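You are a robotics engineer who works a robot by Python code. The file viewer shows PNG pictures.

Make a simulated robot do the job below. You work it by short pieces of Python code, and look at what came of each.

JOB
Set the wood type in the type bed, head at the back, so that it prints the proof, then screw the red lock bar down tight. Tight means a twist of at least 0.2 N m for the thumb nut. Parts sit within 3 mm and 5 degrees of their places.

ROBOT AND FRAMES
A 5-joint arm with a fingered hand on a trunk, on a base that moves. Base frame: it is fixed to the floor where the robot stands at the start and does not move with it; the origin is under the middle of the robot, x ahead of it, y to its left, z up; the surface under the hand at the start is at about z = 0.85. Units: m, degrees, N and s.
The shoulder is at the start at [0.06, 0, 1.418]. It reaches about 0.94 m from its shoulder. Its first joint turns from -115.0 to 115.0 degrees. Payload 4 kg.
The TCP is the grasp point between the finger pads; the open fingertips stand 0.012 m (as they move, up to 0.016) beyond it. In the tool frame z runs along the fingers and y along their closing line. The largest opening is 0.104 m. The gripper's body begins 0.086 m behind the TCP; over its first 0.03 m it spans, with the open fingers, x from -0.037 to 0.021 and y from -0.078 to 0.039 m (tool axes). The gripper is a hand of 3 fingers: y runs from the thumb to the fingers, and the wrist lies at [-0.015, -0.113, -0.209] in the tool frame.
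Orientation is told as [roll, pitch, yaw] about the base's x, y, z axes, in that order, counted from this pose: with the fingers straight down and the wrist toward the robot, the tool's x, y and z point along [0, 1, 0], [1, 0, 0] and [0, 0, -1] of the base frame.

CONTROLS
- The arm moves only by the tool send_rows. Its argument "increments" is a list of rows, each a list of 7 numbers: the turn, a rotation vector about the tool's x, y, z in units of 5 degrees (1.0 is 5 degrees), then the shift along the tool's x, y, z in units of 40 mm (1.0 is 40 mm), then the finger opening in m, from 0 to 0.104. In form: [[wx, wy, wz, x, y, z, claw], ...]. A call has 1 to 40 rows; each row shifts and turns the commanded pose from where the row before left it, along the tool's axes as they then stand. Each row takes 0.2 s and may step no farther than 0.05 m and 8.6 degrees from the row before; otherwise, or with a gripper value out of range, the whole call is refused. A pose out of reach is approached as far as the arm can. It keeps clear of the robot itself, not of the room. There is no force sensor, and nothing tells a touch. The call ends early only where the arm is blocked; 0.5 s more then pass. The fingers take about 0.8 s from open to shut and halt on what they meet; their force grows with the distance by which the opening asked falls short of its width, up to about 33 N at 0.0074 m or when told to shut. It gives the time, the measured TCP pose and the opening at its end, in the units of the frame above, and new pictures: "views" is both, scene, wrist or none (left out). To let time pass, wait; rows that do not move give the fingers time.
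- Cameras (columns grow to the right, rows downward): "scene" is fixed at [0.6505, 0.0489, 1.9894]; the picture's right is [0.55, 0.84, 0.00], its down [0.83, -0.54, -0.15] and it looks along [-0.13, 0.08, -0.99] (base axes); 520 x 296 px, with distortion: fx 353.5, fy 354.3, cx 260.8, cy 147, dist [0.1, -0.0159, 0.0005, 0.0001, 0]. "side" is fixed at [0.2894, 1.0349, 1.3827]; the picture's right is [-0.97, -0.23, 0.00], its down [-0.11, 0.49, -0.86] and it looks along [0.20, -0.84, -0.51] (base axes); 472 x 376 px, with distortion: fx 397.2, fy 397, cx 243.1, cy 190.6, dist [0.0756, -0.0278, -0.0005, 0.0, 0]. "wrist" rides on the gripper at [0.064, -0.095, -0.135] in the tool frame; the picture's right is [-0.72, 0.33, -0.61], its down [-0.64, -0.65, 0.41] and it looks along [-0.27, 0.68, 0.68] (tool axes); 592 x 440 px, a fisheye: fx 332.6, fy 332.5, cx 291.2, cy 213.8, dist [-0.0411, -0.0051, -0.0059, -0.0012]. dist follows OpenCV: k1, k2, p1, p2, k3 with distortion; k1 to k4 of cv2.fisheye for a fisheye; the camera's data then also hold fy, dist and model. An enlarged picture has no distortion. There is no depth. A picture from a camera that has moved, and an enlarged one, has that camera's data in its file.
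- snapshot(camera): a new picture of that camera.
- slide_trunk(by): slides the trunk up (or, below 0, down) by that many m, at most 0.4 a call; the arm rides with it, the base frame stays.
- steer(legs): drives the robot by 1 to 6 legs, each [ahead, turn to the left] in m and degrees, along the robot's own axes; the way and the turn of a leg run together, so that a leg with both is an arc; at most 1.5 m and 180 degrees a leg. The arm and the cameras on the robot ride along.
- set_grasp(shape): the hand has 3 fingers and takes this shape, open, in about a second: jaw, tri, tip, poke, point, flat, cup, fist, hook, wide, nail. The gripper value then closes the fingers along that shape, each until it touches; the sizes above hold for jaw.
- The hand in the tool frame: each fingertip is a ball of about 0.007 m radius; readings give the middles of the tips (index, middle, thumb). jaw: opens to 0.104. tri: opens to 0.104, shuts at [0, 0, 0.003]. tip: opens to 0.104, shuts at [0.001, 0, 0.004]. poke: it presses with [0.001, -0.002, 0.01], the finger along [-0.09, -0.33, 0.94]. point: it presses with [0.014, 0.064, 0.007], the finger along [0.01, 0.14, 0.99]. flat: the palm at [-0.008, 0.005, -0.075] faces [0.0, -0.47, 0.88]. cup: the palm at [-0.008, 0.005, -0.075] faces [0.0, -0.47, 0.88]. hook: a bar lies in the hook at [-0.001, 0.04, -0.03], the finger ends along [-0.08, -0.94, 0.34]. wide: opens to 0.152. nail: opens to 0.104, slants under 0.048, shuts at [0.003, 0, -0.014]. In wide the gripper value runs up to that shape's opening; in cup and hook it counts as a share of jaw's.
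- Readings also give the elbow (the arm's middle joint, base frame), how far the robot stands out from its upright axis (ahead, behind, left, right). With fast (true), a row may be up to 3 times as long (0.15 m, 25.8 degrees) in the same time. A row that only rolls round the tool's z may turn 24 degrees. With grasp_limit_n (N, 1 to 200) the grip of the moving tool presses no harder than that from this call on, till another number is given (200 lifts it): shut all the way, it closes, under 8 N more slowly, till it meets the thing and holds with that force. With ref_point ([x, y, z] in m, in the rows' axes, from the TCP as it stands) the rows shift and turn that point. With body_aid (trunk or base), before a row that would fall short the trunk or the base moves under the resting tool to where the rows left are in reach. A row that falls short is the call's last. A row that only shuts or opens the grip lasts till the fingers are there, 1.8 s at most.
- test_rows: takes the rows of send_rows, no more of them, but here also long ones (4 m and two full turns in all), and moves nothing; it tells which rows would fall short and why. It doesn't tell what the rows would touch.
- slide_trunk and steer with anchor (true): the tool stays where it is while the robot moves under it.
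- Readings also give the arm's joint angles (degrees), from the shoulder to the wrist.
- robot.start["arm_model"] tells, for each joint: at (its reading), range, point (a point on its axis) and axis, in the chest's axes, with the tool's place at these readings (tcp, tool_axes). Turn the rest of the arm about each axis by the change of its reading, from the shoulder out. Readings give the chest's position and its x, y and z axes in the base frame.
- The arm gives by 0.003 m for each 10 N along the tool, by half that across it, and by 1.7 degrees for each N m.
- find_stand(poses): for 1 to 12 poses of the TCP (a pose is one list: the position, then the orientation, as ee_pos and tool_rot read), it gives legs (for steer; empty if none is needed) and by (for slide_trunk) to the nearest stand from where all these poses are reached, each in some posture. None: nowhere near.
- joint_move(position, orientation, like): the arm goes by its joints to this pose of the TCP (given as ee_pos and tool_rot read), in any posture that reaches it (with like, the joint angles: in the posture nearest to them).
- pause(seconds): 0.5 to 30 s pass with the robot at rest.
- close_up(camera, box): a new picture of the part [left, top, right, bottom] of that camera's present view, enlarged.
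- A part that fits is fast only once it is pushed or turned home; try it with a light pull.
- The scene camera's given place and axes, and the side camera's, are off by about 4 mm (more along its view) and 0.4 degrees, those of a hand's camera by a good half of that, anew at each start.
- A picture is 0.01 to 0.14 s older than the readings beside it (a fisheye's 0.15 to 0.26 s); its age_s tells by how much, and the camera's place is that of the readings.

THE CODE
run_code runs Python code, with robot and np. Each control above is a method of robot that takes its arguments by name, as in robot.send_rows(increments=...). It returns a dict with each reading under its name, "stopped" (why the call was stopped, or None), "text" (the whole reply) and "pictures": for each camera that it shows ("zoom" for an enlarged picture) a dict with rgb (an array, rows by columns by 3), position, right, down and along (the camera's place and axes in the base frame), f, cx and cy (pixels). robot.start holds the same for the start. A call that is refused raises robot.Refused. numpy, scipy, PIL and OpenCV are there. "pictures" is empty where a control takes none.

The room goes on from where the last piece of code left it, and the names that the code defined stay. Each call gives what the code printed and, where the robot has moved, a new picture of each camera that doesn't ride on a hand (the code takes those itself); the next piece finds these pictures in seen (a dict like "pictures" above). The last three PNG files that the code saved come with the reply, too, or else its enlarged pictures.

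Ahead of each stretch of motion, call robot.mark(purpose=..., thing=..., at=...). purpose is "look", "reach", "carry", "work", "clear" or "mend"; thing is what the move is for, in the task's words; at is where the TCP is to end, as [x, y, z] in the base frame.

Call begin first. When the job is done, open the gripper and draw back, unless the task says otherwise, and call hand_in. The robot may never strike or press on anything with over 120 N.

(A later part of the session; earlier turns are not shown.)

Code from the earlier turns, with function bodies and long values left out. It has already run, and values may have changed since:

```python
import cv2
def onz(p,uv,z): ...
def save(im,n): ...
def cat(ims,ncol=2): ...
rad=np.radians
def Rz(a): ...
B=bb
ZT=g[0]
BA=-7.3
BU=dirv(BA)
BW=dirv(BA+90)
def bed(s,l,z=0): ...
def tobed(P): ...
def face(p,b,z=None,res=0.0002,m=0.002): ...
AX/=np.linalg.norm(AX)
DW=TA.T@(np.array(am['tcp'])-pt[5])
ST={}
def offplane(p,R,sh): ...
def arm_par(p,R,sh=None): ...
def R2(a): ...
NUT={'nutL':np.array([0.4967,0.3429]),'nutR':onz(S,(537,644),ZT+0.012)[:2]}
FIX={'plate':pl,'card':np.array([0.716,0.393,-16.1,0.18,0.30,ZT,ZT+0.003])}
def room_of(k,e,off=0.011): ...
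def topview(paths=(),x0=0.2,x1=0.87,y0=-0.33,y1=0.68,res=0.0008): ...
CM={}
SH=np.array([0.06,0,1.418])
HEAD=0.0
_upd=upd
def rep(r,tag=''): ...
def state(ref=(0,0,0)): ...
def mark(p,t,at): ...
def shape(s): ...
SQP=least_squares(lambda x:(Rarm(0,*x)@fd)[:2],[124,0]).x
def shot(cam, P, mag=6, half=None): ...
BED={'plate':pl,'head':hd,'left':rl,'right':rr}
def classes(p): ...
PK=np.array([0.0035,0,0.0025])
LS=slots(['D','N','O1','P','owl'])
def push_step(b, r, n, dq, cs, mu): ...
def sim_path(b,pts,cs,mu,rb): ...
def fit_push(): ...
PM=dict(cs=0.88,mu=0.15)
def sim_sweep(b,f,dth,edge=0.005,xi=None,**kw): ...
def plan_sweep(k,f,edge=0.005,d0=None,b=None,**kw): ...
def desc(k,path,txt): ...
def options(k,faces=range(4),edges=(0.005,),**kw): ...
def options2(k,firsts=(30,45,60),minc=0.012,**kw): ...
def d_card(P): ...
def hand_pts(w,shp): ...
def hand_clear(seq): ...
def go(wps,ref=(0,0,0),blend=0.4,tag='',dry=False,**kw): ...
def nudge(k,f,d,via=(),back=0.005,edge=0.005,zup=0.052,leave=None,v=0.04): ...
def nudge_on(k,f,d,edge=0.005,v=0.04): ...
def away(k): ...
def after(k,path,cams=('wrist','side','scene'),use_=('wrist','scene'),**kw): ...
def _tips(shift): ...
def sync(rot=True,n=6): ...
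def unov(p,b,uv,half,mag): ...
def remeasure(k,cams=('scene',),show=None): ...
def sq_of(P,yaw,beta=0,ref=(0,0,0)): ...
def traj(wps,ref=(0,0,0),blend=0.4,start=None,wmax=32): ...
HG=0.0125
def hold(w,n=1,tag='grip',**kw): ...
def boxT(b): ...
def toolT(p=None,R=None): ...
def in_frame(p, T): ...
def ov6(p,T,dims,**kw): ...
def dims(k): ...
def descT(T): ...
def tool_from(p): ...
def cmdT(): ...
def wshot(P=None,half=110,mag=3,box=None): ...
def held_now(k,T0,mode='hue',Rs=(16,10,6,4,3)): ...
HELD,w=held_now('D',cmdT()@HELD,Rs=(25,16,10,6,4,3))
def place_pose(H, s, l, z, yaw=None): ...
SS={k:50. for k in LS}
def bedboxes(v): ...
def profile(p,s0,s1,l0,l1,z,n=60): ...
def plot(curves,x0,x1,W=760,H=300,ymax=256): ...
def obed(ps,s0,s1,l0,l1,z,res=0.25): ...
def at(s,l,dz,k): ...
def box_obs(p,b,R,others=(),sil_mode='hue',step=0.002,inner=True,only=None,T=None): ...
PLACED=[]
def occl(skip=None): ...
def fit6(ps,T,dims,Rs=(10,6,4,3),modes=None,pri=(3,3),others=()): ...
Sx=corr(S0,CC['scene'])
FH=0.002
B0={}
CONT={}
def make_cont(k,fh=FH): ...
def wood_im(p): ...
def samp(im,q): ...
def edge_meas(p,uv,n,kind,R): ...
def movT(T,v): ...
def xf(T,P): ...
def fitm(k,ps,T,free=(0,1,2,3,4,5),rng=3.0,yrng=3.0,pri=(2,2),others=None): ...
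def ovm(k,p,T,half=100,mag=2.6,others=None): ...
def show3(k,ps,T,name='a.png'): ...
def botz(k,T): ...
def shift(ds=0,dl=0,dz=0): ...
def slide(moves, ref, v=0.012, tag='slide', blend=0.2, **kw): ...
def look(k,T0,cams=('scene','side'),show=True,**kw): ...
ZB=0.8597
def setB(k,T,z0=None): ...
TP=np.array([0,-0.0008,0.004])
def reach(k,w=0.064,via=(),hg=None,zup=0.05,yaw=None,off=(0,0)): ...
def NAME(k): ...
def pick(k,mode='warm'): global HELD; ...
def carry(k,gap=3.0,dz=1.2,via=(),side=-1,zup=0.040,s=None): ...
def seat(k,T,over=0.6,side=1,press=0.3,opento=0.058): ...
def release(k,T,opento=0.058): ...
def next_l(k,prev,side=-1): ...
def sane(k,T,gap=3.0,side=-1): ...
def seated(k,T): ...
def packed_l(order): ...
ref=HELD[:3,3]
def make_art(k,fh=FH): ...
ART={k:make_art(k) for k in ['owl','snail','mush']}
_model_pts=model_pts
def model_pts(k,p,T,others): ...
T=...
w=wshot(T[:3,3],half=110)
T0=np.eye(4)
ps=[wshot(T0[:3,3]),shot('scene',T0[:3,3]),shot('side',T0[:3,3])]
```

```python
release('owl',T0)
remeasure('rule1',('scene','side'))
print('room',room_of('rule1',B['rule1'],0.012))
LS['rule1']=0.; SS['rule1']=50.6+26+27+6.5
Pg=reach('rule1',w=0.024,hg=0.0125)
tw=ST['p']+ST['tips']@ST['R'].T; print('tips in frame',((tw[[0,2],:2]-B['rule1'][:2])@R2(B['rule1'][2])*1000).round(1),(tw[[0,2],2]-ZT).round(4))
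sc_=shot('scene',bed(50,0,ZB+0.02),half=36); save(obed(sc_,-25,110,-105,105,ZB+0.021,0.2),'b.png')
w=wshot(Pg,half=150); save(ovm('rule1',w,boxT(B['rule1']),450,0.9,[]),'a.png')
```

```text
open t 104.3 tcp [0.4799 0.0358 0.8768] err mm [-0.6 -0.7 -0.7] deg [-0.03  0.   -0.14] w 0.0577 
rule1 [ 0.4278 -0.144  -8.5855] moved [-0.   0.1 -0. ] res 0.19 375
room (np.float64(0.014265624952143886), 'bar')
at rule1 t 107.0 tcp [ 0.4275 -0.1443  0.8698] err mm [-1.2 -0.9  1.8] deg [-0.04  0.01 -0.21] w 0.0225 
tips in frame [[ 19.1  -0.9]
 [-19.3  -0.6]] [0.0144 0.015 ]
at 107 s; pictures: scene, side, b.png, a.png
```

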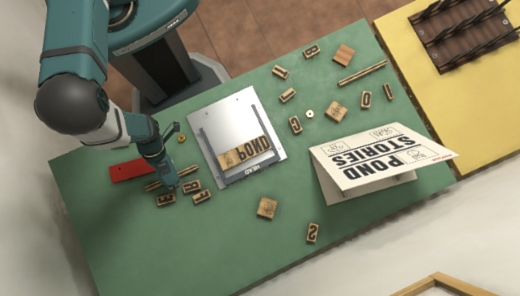

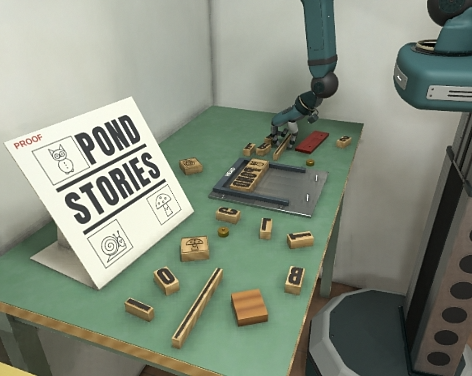

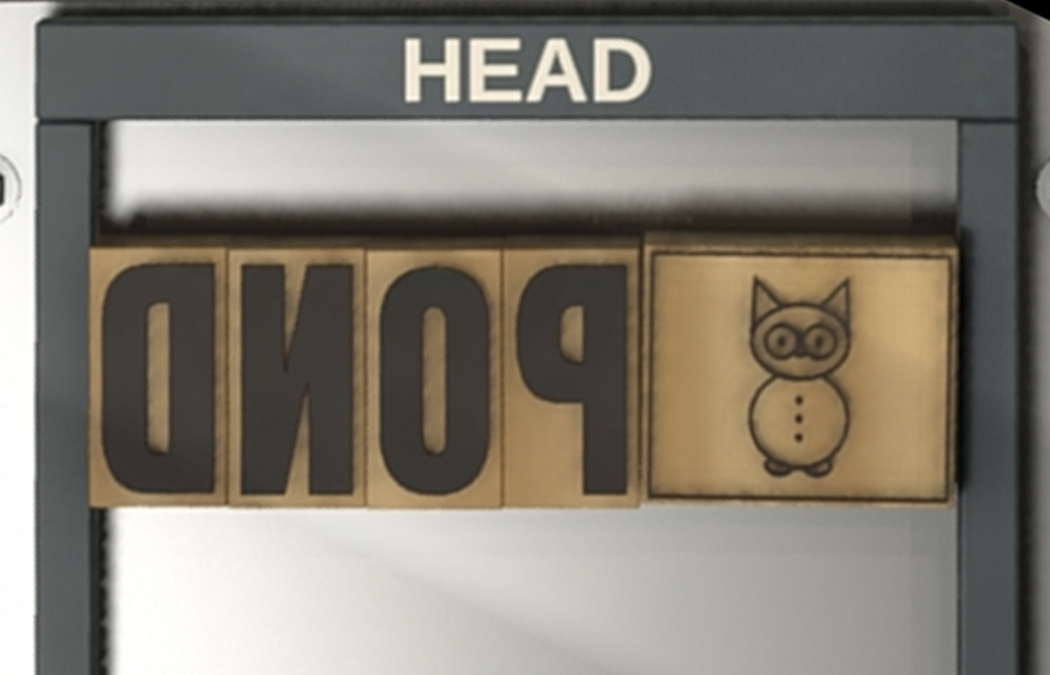

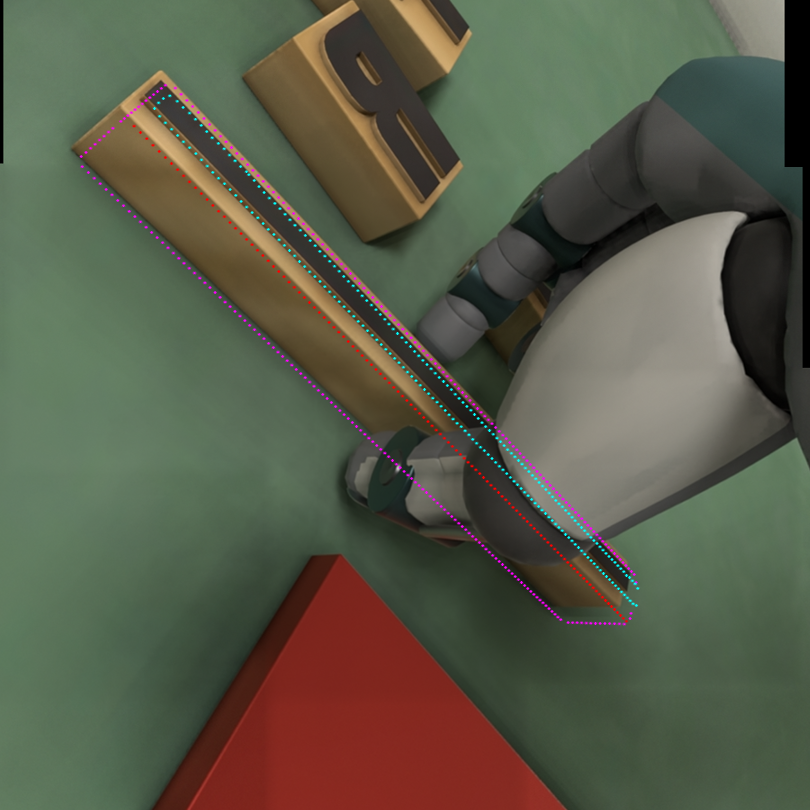

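```python
pick('rule1')
ref=HELD[:3,3]; cur=state(ref)[:3]
go([(cur+[0,0,0.01],None,None,0.05),(cur+[0,0,0.06],None,None,0.1)],ref=ref,tag='lift')
T=look('rule1',cmdT()@HELD,others=[]); HELD2=np.linalg.inv(cmdT())@T
def stand_for(H,P,xsh,yaw=None):
    # shoulder y (at this x) from which the held thing stands level and square at P
    yaw=BA if yaw is None else yaw
    R=Rz(yaw)@H[:3,:3].T; p=P-R@H[:3,3]; W=p-R@DW; a=R@AX
    return W[1]-(W[0]-xsh)*a[1]/a[0]
for xs in (0.02,0.04,0.06): print(xs,stand_for(HELD,bed(SS['rule1'],0,ZB+0.01),xs),stand_for(HELD2,bed(SS['rule1'],0,ZB+0.01),xs))
```

```text
grip rule1 t 108.3 tcp [ 0.4276 -0.1443  0.87  ] err mm [-1.1 -0.9  2. ] deg [-0.05 -0.09 -0.21] w 0.0107 
gripped [0.8  2.6  0.   0.   0.   1.55] [(397, 0.09)] tips [[0.001, 0.0106, 0.0042], [-0.0004, -0.0122, 0.0036]]
lift t 109.9 tcp [ 0.4293 -0.1441  0.9285] err mm [ 0.6 -0.7  0.5] deg [ 0.05 -0.11 -0.31] w 0.0089 
rule1 off [-1.25 -1.42  0.69 -0.22  1.87 -1.  ] [(408, 0.2), (499, 0.16)] pos [ 0.4275 -0.1428  0.9227] bed [  77.7 -239.1] roll -0.2 pitch 1.9 yaw -8.0 bottom 52.58
0.02 0.25935688607704543 0.24555050315456672
0.04 0.2511173388452256 0.2380420173675203
0.06 0.2428777916134056 0.23053353158047385
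at 110 s; pictures: scene, side, b.png, a.png
```

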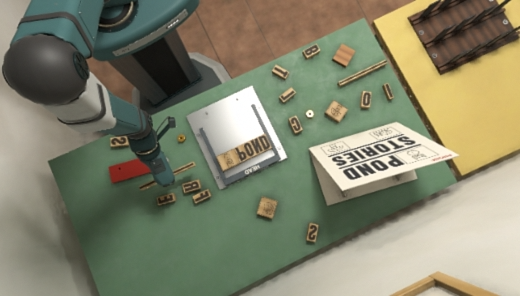

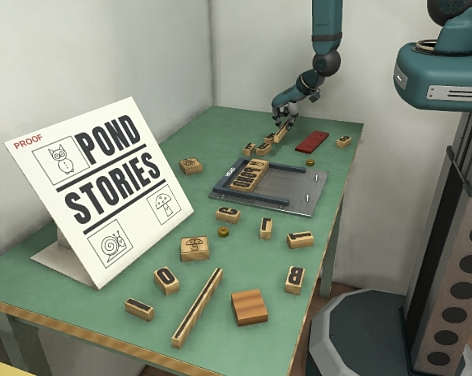

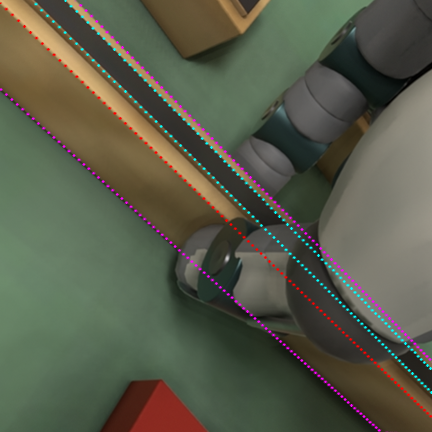

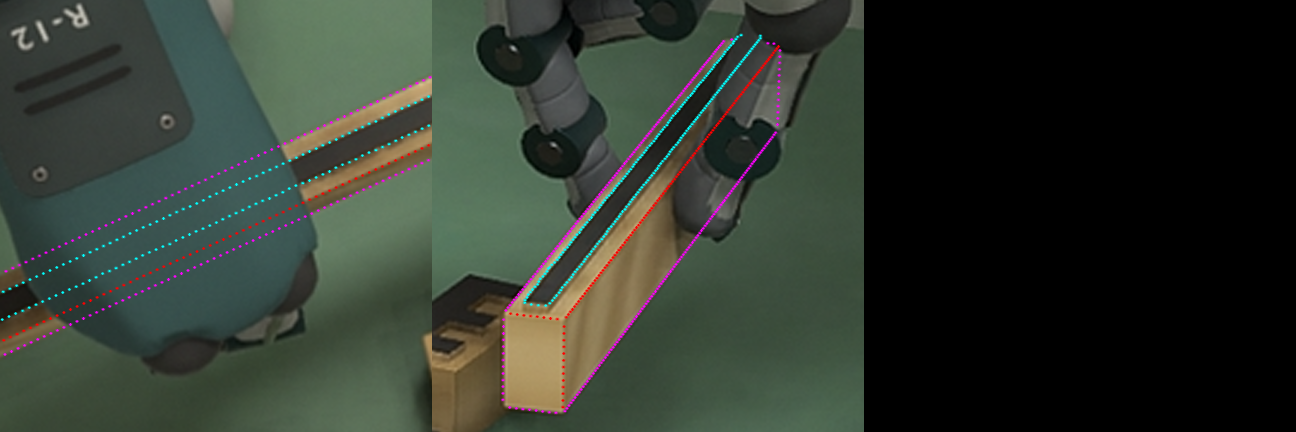

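```python
HELD=HELD2
def base_now():
    return ST['chest'][:2].copy(),ST['head_r']
def drive(legs):
    global SH,HEAD
    A,Sg,q7=arm_par(CM['p'],CM['R']); sh0,h0=ST['sh'].copy(),HEAD
    r=robot.steer(legs=legs); _upd(r); SH=ST['sh'].copy(); HEAD=ST['head']
    Rr=Rz(HEAD-h0); CM['p']=SH+Rr@(CM['p']-sh0); CM['R']=Rr@CM['R']; rep(r,'drive'); print('shoulder',SH,'heading',HEAD,r['robot x, y, heading'],ST['q'])
    if r['stopped']: print(r['text'])
    sync(); print('offplane',offplane(CM['p'],CM['R'],ST['sh'])); return r
mark('carry','rule',bed(SS['rule1'],0,ZB+HG))
r=drive([[0,90],[0.17,0],[0,-55]])
T=look('rule1',cmdT()@HELD,others=[],rng=4)
```

```text
drive t 117.5 tcp [0.4327 0.2955 0.9291] err mm [ 0.1 -1.5  0.9] deg [ 0.01 -0.11 -0.11] w 0.0092 
shoulder [0.047832 0.205052 1.301094] heading 34.69442879111595 [0.0012, 0.1679, 34.7] [ 22.1  49.3   0.  137.1   0.  -44.7 -16.7]
sync mm [ 0.6  -2.09  0.76] deg [ 0.04 -0.07 -0.21]
offplane 0.0021249868180108072
rule1 off [ 1.19  0.99 -0.41 -0.1   0.44 -0.11] [(271, 0.17), (424, 0.21)] pos [0.4325 0.2962 0.9232] bed [130.3 196.7] roll -0.3 pitch 2.2 yaw 26.3 bottom 53.09
at 118 s; pictures: scene, side, a.png
```

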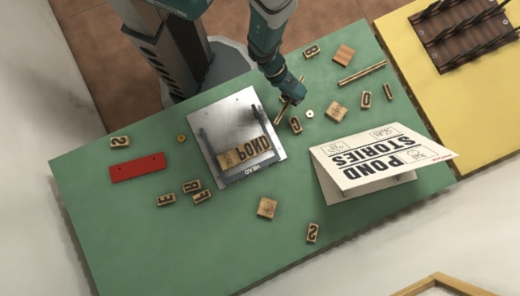

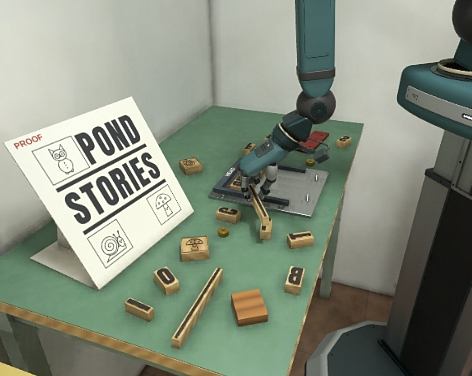

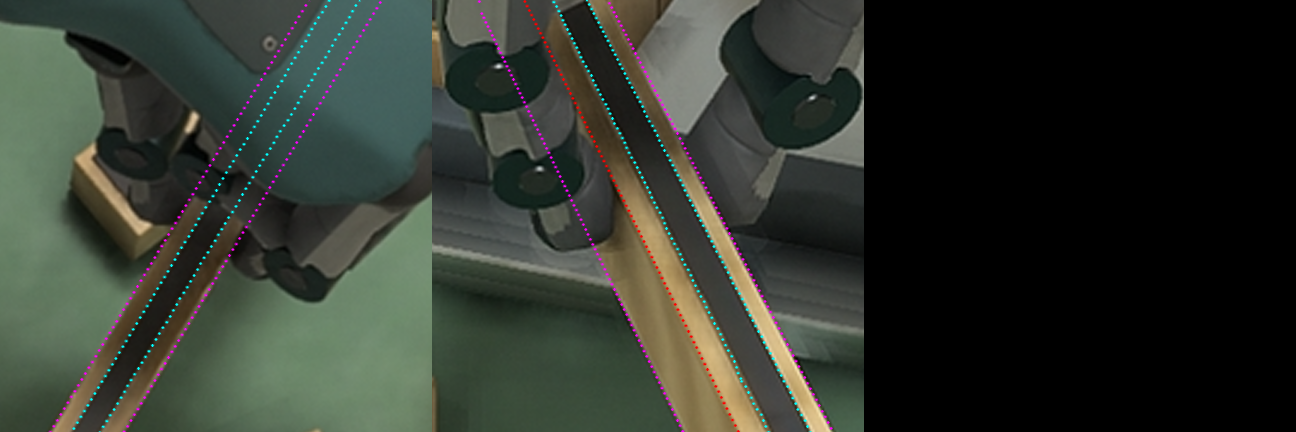

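```python
HELD=np.linalg.inv(cmdT())@T; ref=HELD[:3,3]; hh=dims('rule1')[2]/2
P,sq,roll=place_pose(HELD,SS['rule1'],0,ZB+hh+0.02); print('roll',roll)
sg=np.sign(roll)   # +: left end high, so shift left
P,sq,roll=place_pose(HELD,SS['rule1'],sg*2.5,ZB+hh+0.0115+0.087*np.sin(rad(abs(roll)))+0.003)
cur=state(ref)[:3]
go([(np.r_[P[:2],cur[2]-0.005],sq,None,0.15),(P,None,None,0.06)],ref=ref,tag='over bed')
def look_long(k,T0,**kw):
    ps=[shot('scene',T0[:3,3],half=42),shot('side',T0[:3,3],half=40)]; T,v_,e=fitm(k,ps,T0,**kw); d=dims(k)
    ends=xf(T,np.array([[0,d[1]/2,-d[2]/2],[0,-d[1]/2,-d[2]/2]]))
    print(k,'off',v_.round(2),e,descT(T),'ends (s,l,z)',[np.r_[tobed(q),(q[2]-ZB)*1000].round(1).tolist() for q in ends])
    save(cat([ovm(k,ps[0],T,200,1.9),ovm(k,ps[1],T,160,2.4)],2),'a.png'); return T,[np.r_[tobed(q),(q[2]-ZB)*1000] for q in ends]
T,en=look_long('rule1',cmdT()@HELD)
```

```text
roll 2.6738605046113633
over bed t 120.0 tcp [0.4261 0.0989 0.8946] err mm [-0.6 -0.3  0.2] deg [ 0.05 -0.13  0.11] w 0.0092 
rule1 off [-0.54 -0.22  0.2   0.13  0.24  0.21] [(392, 0.17), (515, 0.19)] pos [0.4266 0.1008 0.8889] bed [110.6   2.3] roll 3.1 pitch 0.2 yaw -7.3 ends (s,l,z) [[111.0, 89.6, 23.4], [110.4, -84.0, 14.1]]
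at 120 s; pictures: scene, side, a.png
```

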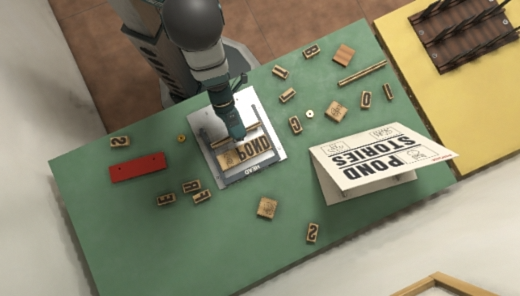

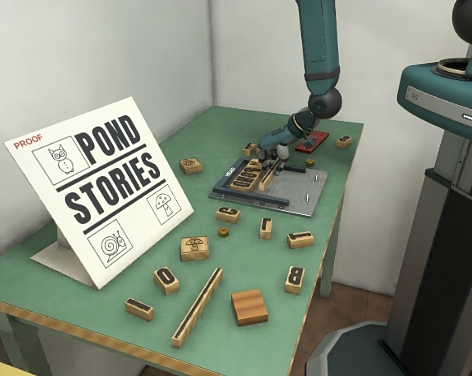

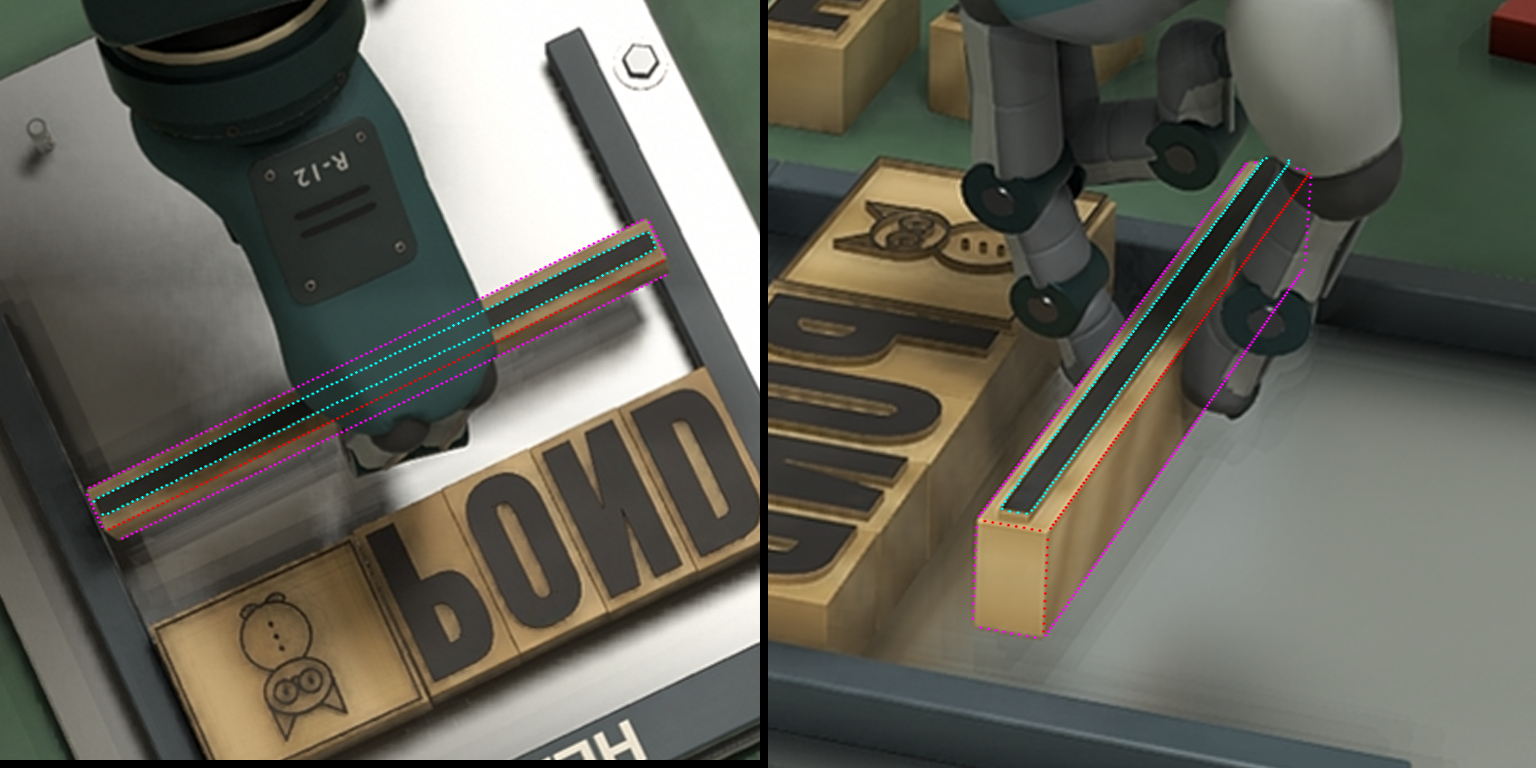

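```python
slide([(0,0,-8.8),(0,-4.0,0)],ref,v=0.015,tag='dip')
T0=T.copy(); T0[:3,3]+=shift(0,-2.9,-8.8); T,en=look_long('rule1',T0,rng=1,yrng=0)
```

```text
dip t 121.7 tcp [0.4267 0.0951 0.8851] err mm [ 0.5 -0.2 -0.5] deg [-0.04 -0.11 -0.1 ] w 0.0088 
rule1 off [-0.06 -0.15 -0.49 -0.35 -1.77 -0.03] [(322, 0.21), (507, 0.17)] pos [0.4261 0.0978 0.8796] bed [110.7  -0.8] roll 2.7 pitch -1.5 yaw -7.4 ends (s,l,z) [[110.7, 86.5, 13.6], [110.2, -87.1, 5.3]]
at 122 s; pictures: scene, side, a.png
```

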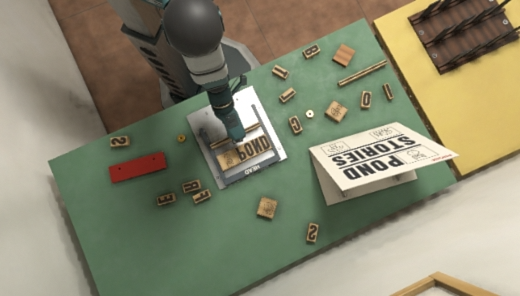

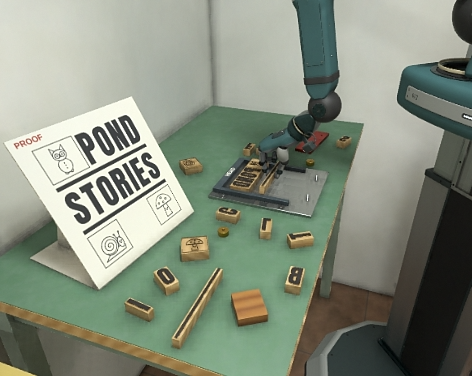

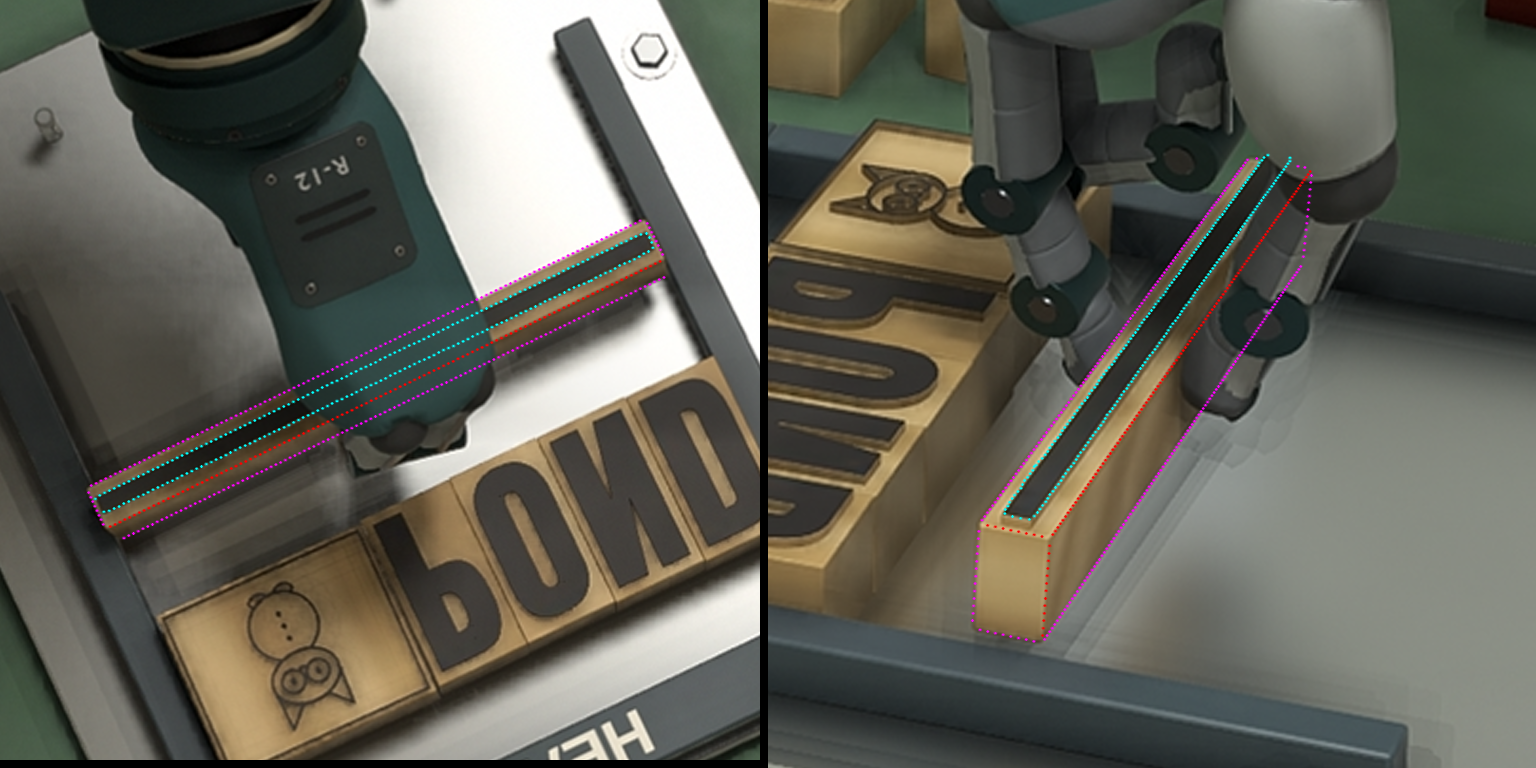

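```python
slide([(0,0,-5.0),(0,0.8,-4.8)],ref,v=0.012,tag='down')
T0=np.eye(4); T0[:3,:3]=Rz(BA); T0[:3,3]=bed(110.7,-0.4,ZB+hh); T,en=look_long('rule1',T0,rng=2,yrng=0)
```

```text
down t 123.0 tcp [0.4258 0.0961 0.8763] err mm [-0.5  0.   0.5] deg [ 0.06 -0.23  0.01] w 0.0088 
rule1 off [-0.6  -0.09  0.15  0.07 -1.86 -0.53] [(307, 0.2), (409, 0.08)] pos [0.4255 0.0981 0.8703] bed [111.3  -0.5] roll 0.1 pitch -1.9 yaw -8.1 ends (s,l,z) [[110.2, 86.4, 0.3], [111.8, -87.4, 0.0]]
at 123 s; pictures: scene, side, a.png
```

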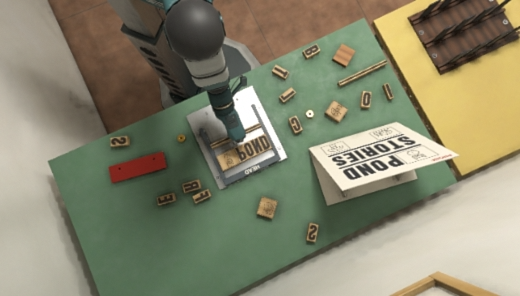

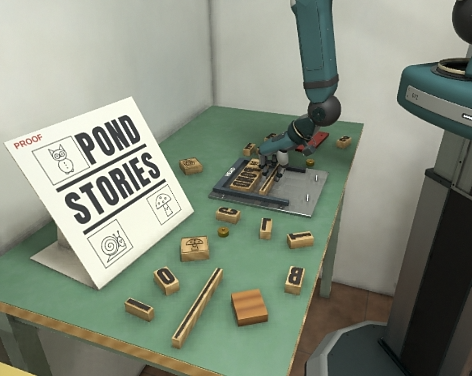

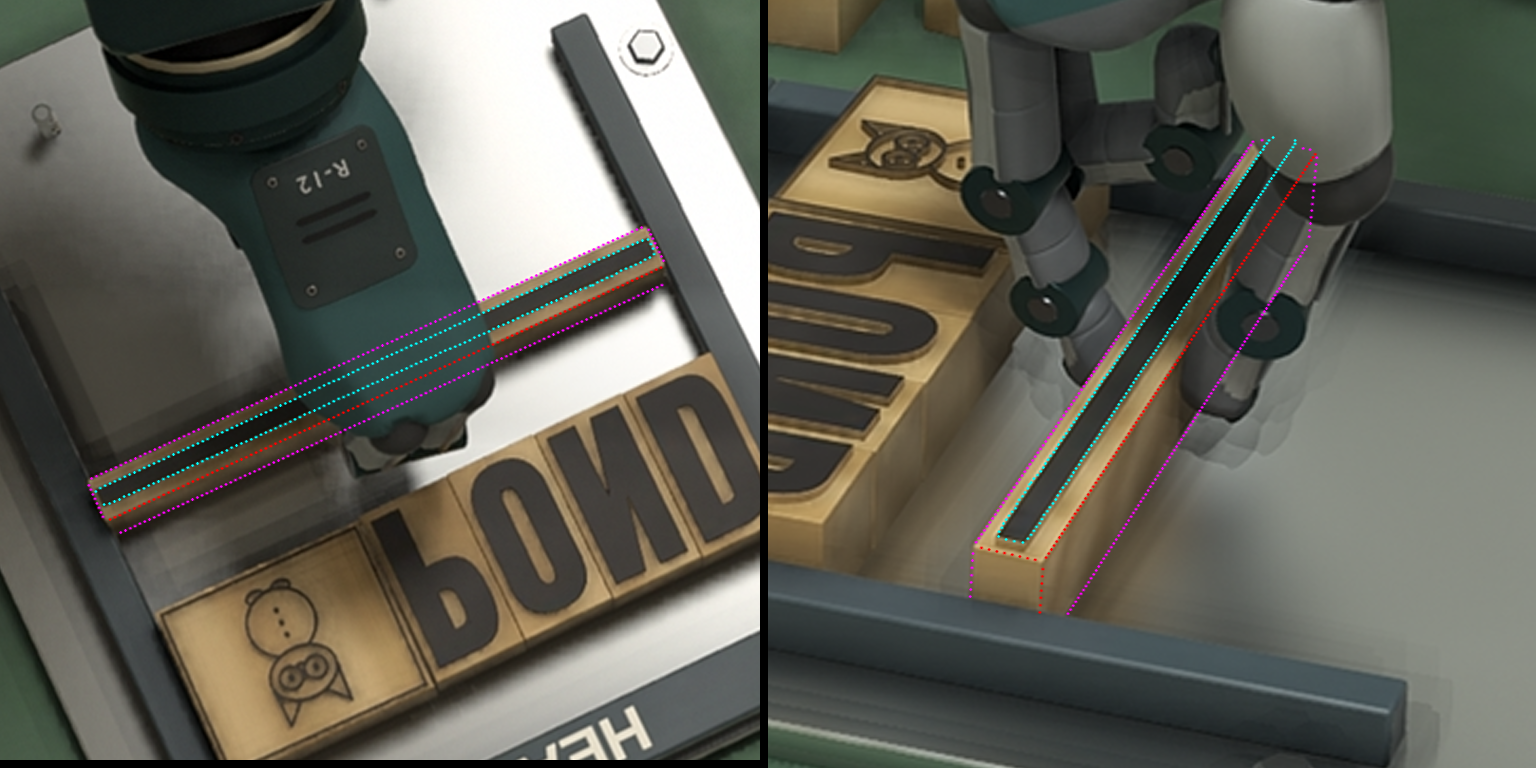

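```python
release('rule1',T,0.020)
cur=state(TP)[:3]; Ps=bed(111.3+6.5+7.5+5,0,ZB+0.0095); SQPUSH=SQP+[-6,0]
mark('reach','rule',Ps)
go([(cur+[0,0,0.014],None,None,0.06),(cur+[0,0,0.03],None,None,0.1),(Ps+[0,0,0.042],SQPUSH,None,0.12)],ref=TP,tag='up')
shape('poke'); CM['w']=0.104
go([(Ps+[0,0,0.01],None,None,0.08),(Ps,None,None,0.04)],ref=PK,tag='behind'); print(ST['tips'])
Pe=bed(76,0,ZB+0.0095); mark('work','push the first line to the head',Pe)
go([(Pe,None,None,0.035)],ref=PK,tag='push')
def bedview(name='a.png',s0=-25,s1=200):
    sc_=shot('scene',bed((s0+s1)/2,0,ZB+0.02),half=48); sd_=shot('side',bed((s0+s1)/2,0,ZB+0.02),half=58)
    im=obed(sc_,s0,s1,-105,105,ZB+0.022,0.3); save(cat([im,sd_['rgb']],2),name); return sc_,sd_
sc_,sd_=bedview()
```

```text
open t 124.5 tcp [0.4256 0.0966 0.8764] err mm [-0.7  0.5  0.6] deg [ 0.08 -0.13 -0.09] w 0.018 
up t 126.8 tcp [0.4062 0.1004 0.9159] err mm [ 0.5 -0.7  0.8] deg [-0.   -0.07  0.08] w 0.018 
poke t 128.4 tcp [0.4058 0.1006 0.9158] err mm [ 0.1 -0.5  0.7] deg [-0.   -0.07  0.08] w 0.0 
[[0.0017, 0.0033, 0.0035], [-0.0091, -0.0025, -0.0421], [0.0118, 0.002, -0.0368]]
behind t 130.0 tcp [0.4035 0.0962 0.8704] err mm [-0.9 -1.9 -0.7] deg [ 0.03 -0.2   0.13] w 0.0 
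[[ 0.0019  0.0014  0.0033]
 [-0.0091 -0.0031 -0.0471]
 [ 0.0055 -0.002  -0.0408]]
push t 132.2 tcp [0.4574 0.0898 0.8707] err mm [-0.9 -1.1 -0.4] deg [ 0.24  0.04 -0.16] w 0.0
at 132 s; pictures: scene, side, a.png
```

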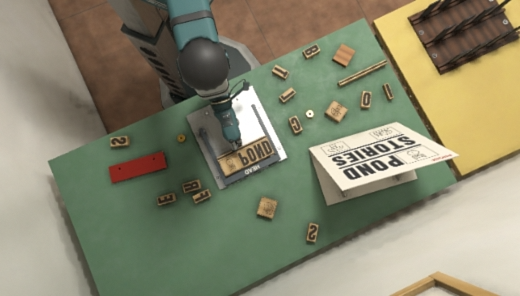

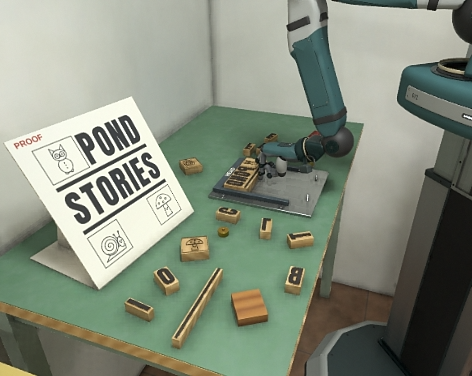

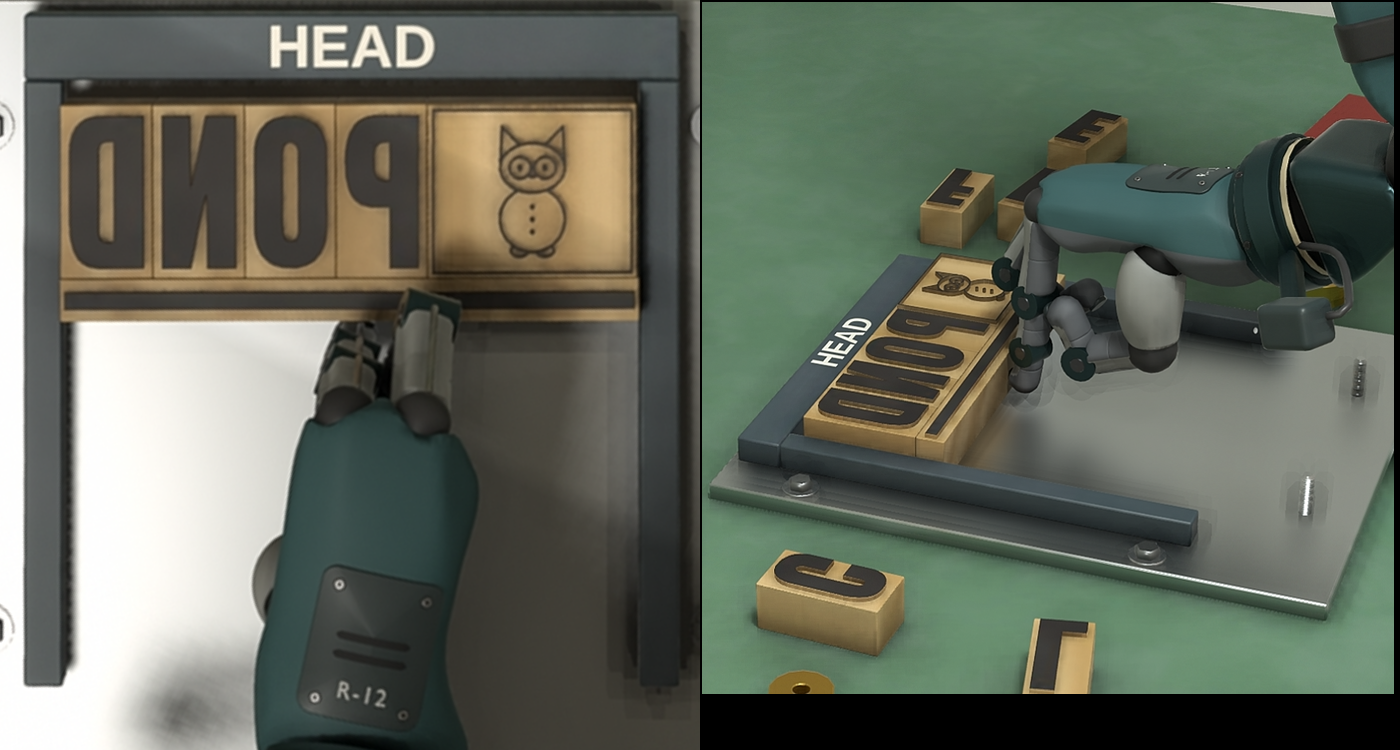

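```python
Pe=bed(68.0,0,ZB+0.0095); go([(Pe,None,None,0.02)],ref=PK,blend=0.2,tag='home'); print(ST['tips'])
sc_,sd_=bedview(s1=120)
for k in ['D','N','O1','P','rule1']:
    b=B[k].copy(); l=tobed(b[:2])[1]; b[:2]=bed(58.5 if k=='rule1' else 26,l)[:2]; b[2]=BA; B[k]=b
B['owl'][:2]=bed(26,-55.3)[:2]
for k in ['D','N','O1','P','rule1']:
    T,v_,e=fitm(k,[sc_,sd_],boxT(B[k]),free=(0,1,5),rng=2,yrng=0); setB(k,T); print(k,descT(T),e)
```

```text
home t 133.5 tcp [0.465  0.0908 0.8709] err mm [-1.2  0.9 -0.2] deg [ 0.49 -0.06 -0.02] w 0.0 
[[ 0.0028 -0.0041  0.0019]
 [-0.0091 -0.0031 -0.0471]
 [ 0.0057 -0.0037 -0.0407]]
D pos [0.5197 0.1598 0.8701] bed [26. 73.] roll 0.0 pitch 0.0 yaw -7.4 [(158, 0.25), (205, 0.22)]
N pos [0.5162 0.1322 0.8701] bed [25.9 45.2] roll 0.0 pitch 0.0 yaw -7.5 [(116, 0.25), (186, 0.31)]
O1 pos [0.5124 0.1051 0.8701] bed [26.1 17.8] roll 0.0 pitch 0.0 yaw -7.6 [(116, 0.17), (186, 0.27)]
P pos [0.5088 0.0779 0.8701] bed [26.1 -9.6] roll 0.0 pitch 0.0 yaw -7.4 [(97, 0.3), (159, 0.44)]
rule1 pos [0.4778 0.0917 0.8701] bed [58.6 -0.1] roll 0.0 pitch 0.0 yaw -7.5 [(401, 0.24), (244, 0.24)]
at 133 s; pictures: scene, side, a.png
```

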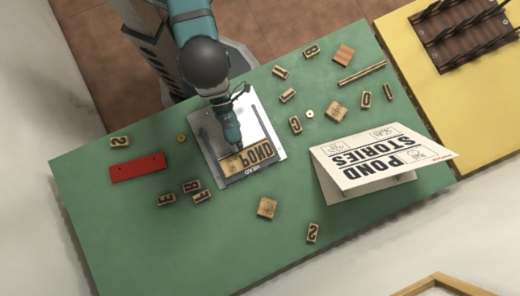

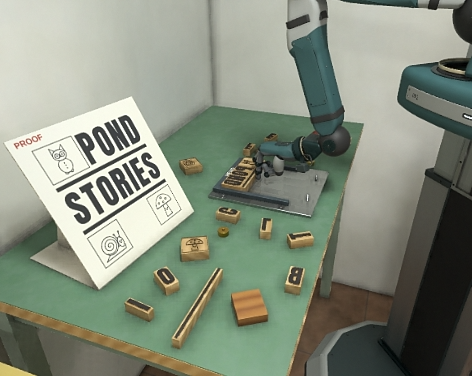

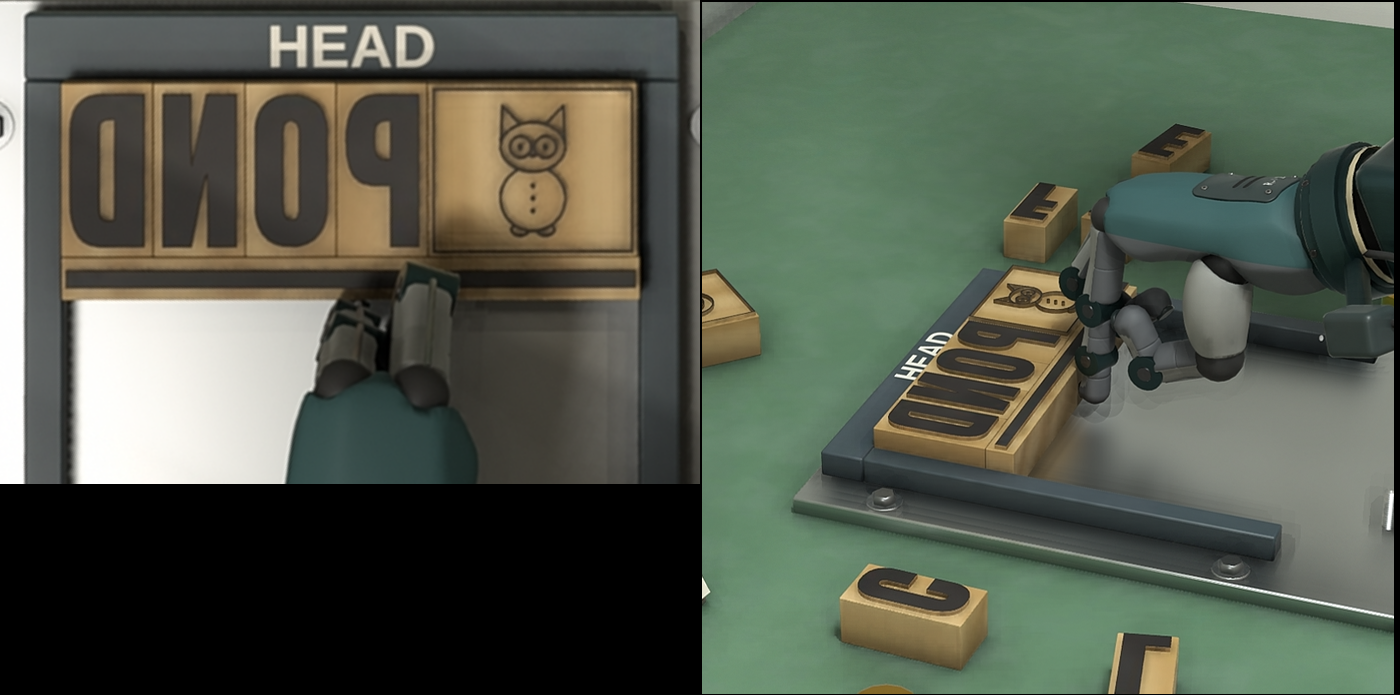

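```python
PM.update(cs=0.97,mu=0.2); RB=0.0066
for k in ['S1','S2','E','R','T','O2','I','snail','mush','blank','F','rule2']: remeasure(k)
def obstacles(skip=()):
    o={k:b for k,b in B.items() if k not in skip and k not in PLACED}; o.update(FIX); o['plate']=BED['plate']
    for k,c in NUT.items():
        if k not in skip: o[k]=np.array([c[0],c[1],0,0.024,0.024,ZT,ZT+0.012])
    return o
def table_margin(P):
    P=np.atleast_2d(P); s=P@BU[:2]; l=P@BW[:2]
    return min((s-0.234).min(),(0.841-s).min(),(0.712-l).min(),(l+0.41).min())
print(onz(Sx,[[3,672],[1497,3]],ZT)@BU,onz(Sx,[[1664,5],[1900,428]],ZT)@BW)
ROW2=['S1','E','I','R','O2','T','S2']; pk,end=packed_l(ROW2); print({k:round(v,1) for k,v in pk.items()},end); LS.update(pk); SS.update({k:115. for k in ROW2})
for k in ROW2: options(k)
save(topview(),'a.png')
```

```text
S1 [8.118000e-01 1.338000e-01 1.348767e+02] moved [ 0.1  0.  -0.1] res 0.02 81
S2 [   0.2378   -0.2232 -116.3885] moved [-0.  -0.  -0.1] res 0.19 101
E [ 0.4757 -0.1939 72.314 ] moved [ 0.1  0.  -0.1] res 0.23 97
R [ 0.4853 -0.1066 72.7892] moved [-0.  -0.2 -0.1] res 0.21 81
T [ 0.3237  0.3399 26.2295] moved [-0.1  0.  -0. ] res 0.2 99
O2 [  0.5568   0.5219 -41.933 ] moved [ 0.  -0.1 -0.2] res 0.17 101
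I [  0.5742   0.5984 -14.9753] moved [-0.2  0.1  0.2] res 0.04 87
snail [ 6.722000e-01  5.770000e-02 -1.405299e+02] moved [-0.1  0.1  0. ] res 0.27 111
mush [  0.5358   0.4189 -68.3753] moved [-0.2  0.  -0.1] res 0.22 131
blank [ 0.3915  0.5499 25.6534] moved [0.  0.1 0. ] res 0.24 129
F [ 0.5294 -0.0963 82.0988] moved [-0.1 -0.1 -0.2] res 0.19 77
rule2 [ 0.4763  0.5647 -7.4939] moved [0.  0.1 0. ] res 0.23 207
[0.22360619 0.22922875] [0.72437559 0.72406078]
{'S1': np.float64(73.6), 'E': np.float64(48.3), 'I': np.float64(29.6), 'R': np.float64(9.0), 'O2': np.float64(-18.3), 'T': np.float64(-44.4), 'S2': np.float64(-70.5)} -84.04537411503966
S1 face 0 edge 5 turn -150 end [0.774 0.024] clear -1 edge room 27 snail finger [0.795 0.163] [0.803 0.007]
S1 face 1 edge 5 turn -142 end [0.875 0.117] clear -38 edge room 120 card finger [0.783 0.134] [0.899 0.134]
S1 face 2 edge 5 turn -134 end [0.832 0.242] clear 5 card room 20 card finger [0.829 0.105] [0.799 0.25 ]
S1 face 3 edge 5 turn -141 end [0.748 0.15 ] clear 25 edge room 62 snail finger [0.841 0.133] [0.725 0.132]
E face 0 edge 5 turn -125 end [ 0.368 -0.236] clear -21 bar room -29 bar finger [ 0.492 -0.165] [ 0.383 -0.266]
E face 1 edge 5 turn -115 end [ 0.501 -0.245] clear 28 R room 79 R finger [ 0.465 -0.168] [ 0.528 -0.246]
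E face 2 edge 5 turn -104 end [ 0.563 -0.14 ] clear -11 F room -9 F finger [ 0.459 -0.223] [ 0.539 -0.117]
E face 3 edge 5 turn -112 end [ 0.45  -0.145] clear 11 R room 28 R finger [ 0.487 -0.22 ] [ 0.422 -0.146]
I face 0 edge 5 turn 62 end [0.475 0.591] clear -6 rule2 room 4 rule2 finger [0.606 0.592] [0.496 0.616]
I face 1 edge 5 turn 54 end [0.575 0.57 ] clear 7 O2 room -8 O2 finger [0.557 0.617] [0.55  0.567]
I face 2 edge 5 turn 52 end [0.66  0.598] clear 9 edge room 37 card finger [0.542 0.605] [0.635 0.577]
I face 3 edge 5 turn 58 end [0.573 0.629] clear -11 edge room 47 O2 finger [0.591 0.58 ] [0.597 0.633]
R face 0 edge 5 turn -111 end [ 0.399 -0.154] clear -12 bar room 0 bar finger [ 0.503 -0.078] [ 0.419 -0.181]
R face 1 edge 5 turn -103 end [ 0.515 -0.153] clear -18 F room 27 E finger [ 0.472 -0.081] [ 0.543 -0.146]
R face 2 edge 5 turn -93 end [ 0.553 -0.054] clear -9 plate room -1 plate finger [ 0.467 -0.135] [ 0.526 -0.035]
R face 3 edge 5 turn -99 end [ 0.455 -0.063] clear 13 F room 16 plate finger [ 0.498 -0.133] [ 0.427 -0.072]
O2 face 0 edge 5 turn 91 end [0.472 0.534] clear -6 rule2 room 7 rule2 finger [0.587 0.506] [0.487 0.564]
O2 face 1 edge 5 turn 82 end [0.547 0.477] clear 3 mush room 6 mush finger [0.555 0.551] [0.518 0.479]
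O2 face 2 edge 5 turn 80 end [0.632 0.504] clear -4 card room -6 card finger [0.527 0.537] [0.612 0.477]
O2 face 3 edge 5 turn 88 end [0.564 0.57 ] clear -6 I room -11 I finger [0.559 0.493] [0.594 0.571]
T face 0 edge 5 turn 14 end [0.309 0.334] clear 2 edge room 48 L finger [0.35  0.361] [0.329 0.361]
T face 1 edge 5 turn 13 end [0.326 0.333] clear 14 edge room 30 L finger [0.296 0.348] [0.298 0.334]
T face 2 edge 5 turn 14 end [0.338 0.346] clear 14 edge room 30 L finger [0.298 0.319] [0.318 0.319]
T face 3 edge 5 turn 16 end [0.32  0.349] clear 11 edge room 46 L finger [0.351 0.332] [0.348 0.349]
S2 face 0 edge 5 turn 73 end [ 0.239 -0.152] clear -6 edge room 47 bar finger [ 0.231 -0.256] [ 0.269 -0.168]
S2 face 1 edge 5 turn 64 end [ 0.201 -0.22 ] clear -34 edge room 67 bar finger [ 0.265 -0.213] [ 0.204 -0.191]
S2 face 2 edge 5 turn 65 end [ 0.232 -0.287] clear 1 edge room 31 bar finger [ 0.245 -0.19 ] [ 0.205 -0.267]
S2 face 3 edge 5 turn 73 end [ 0.279 -0.224] clear -2 bar room -12 bar finger [ 0.21  -0.233] [ 0.281 -0.253]
at 133 s; pictures: a.png
```

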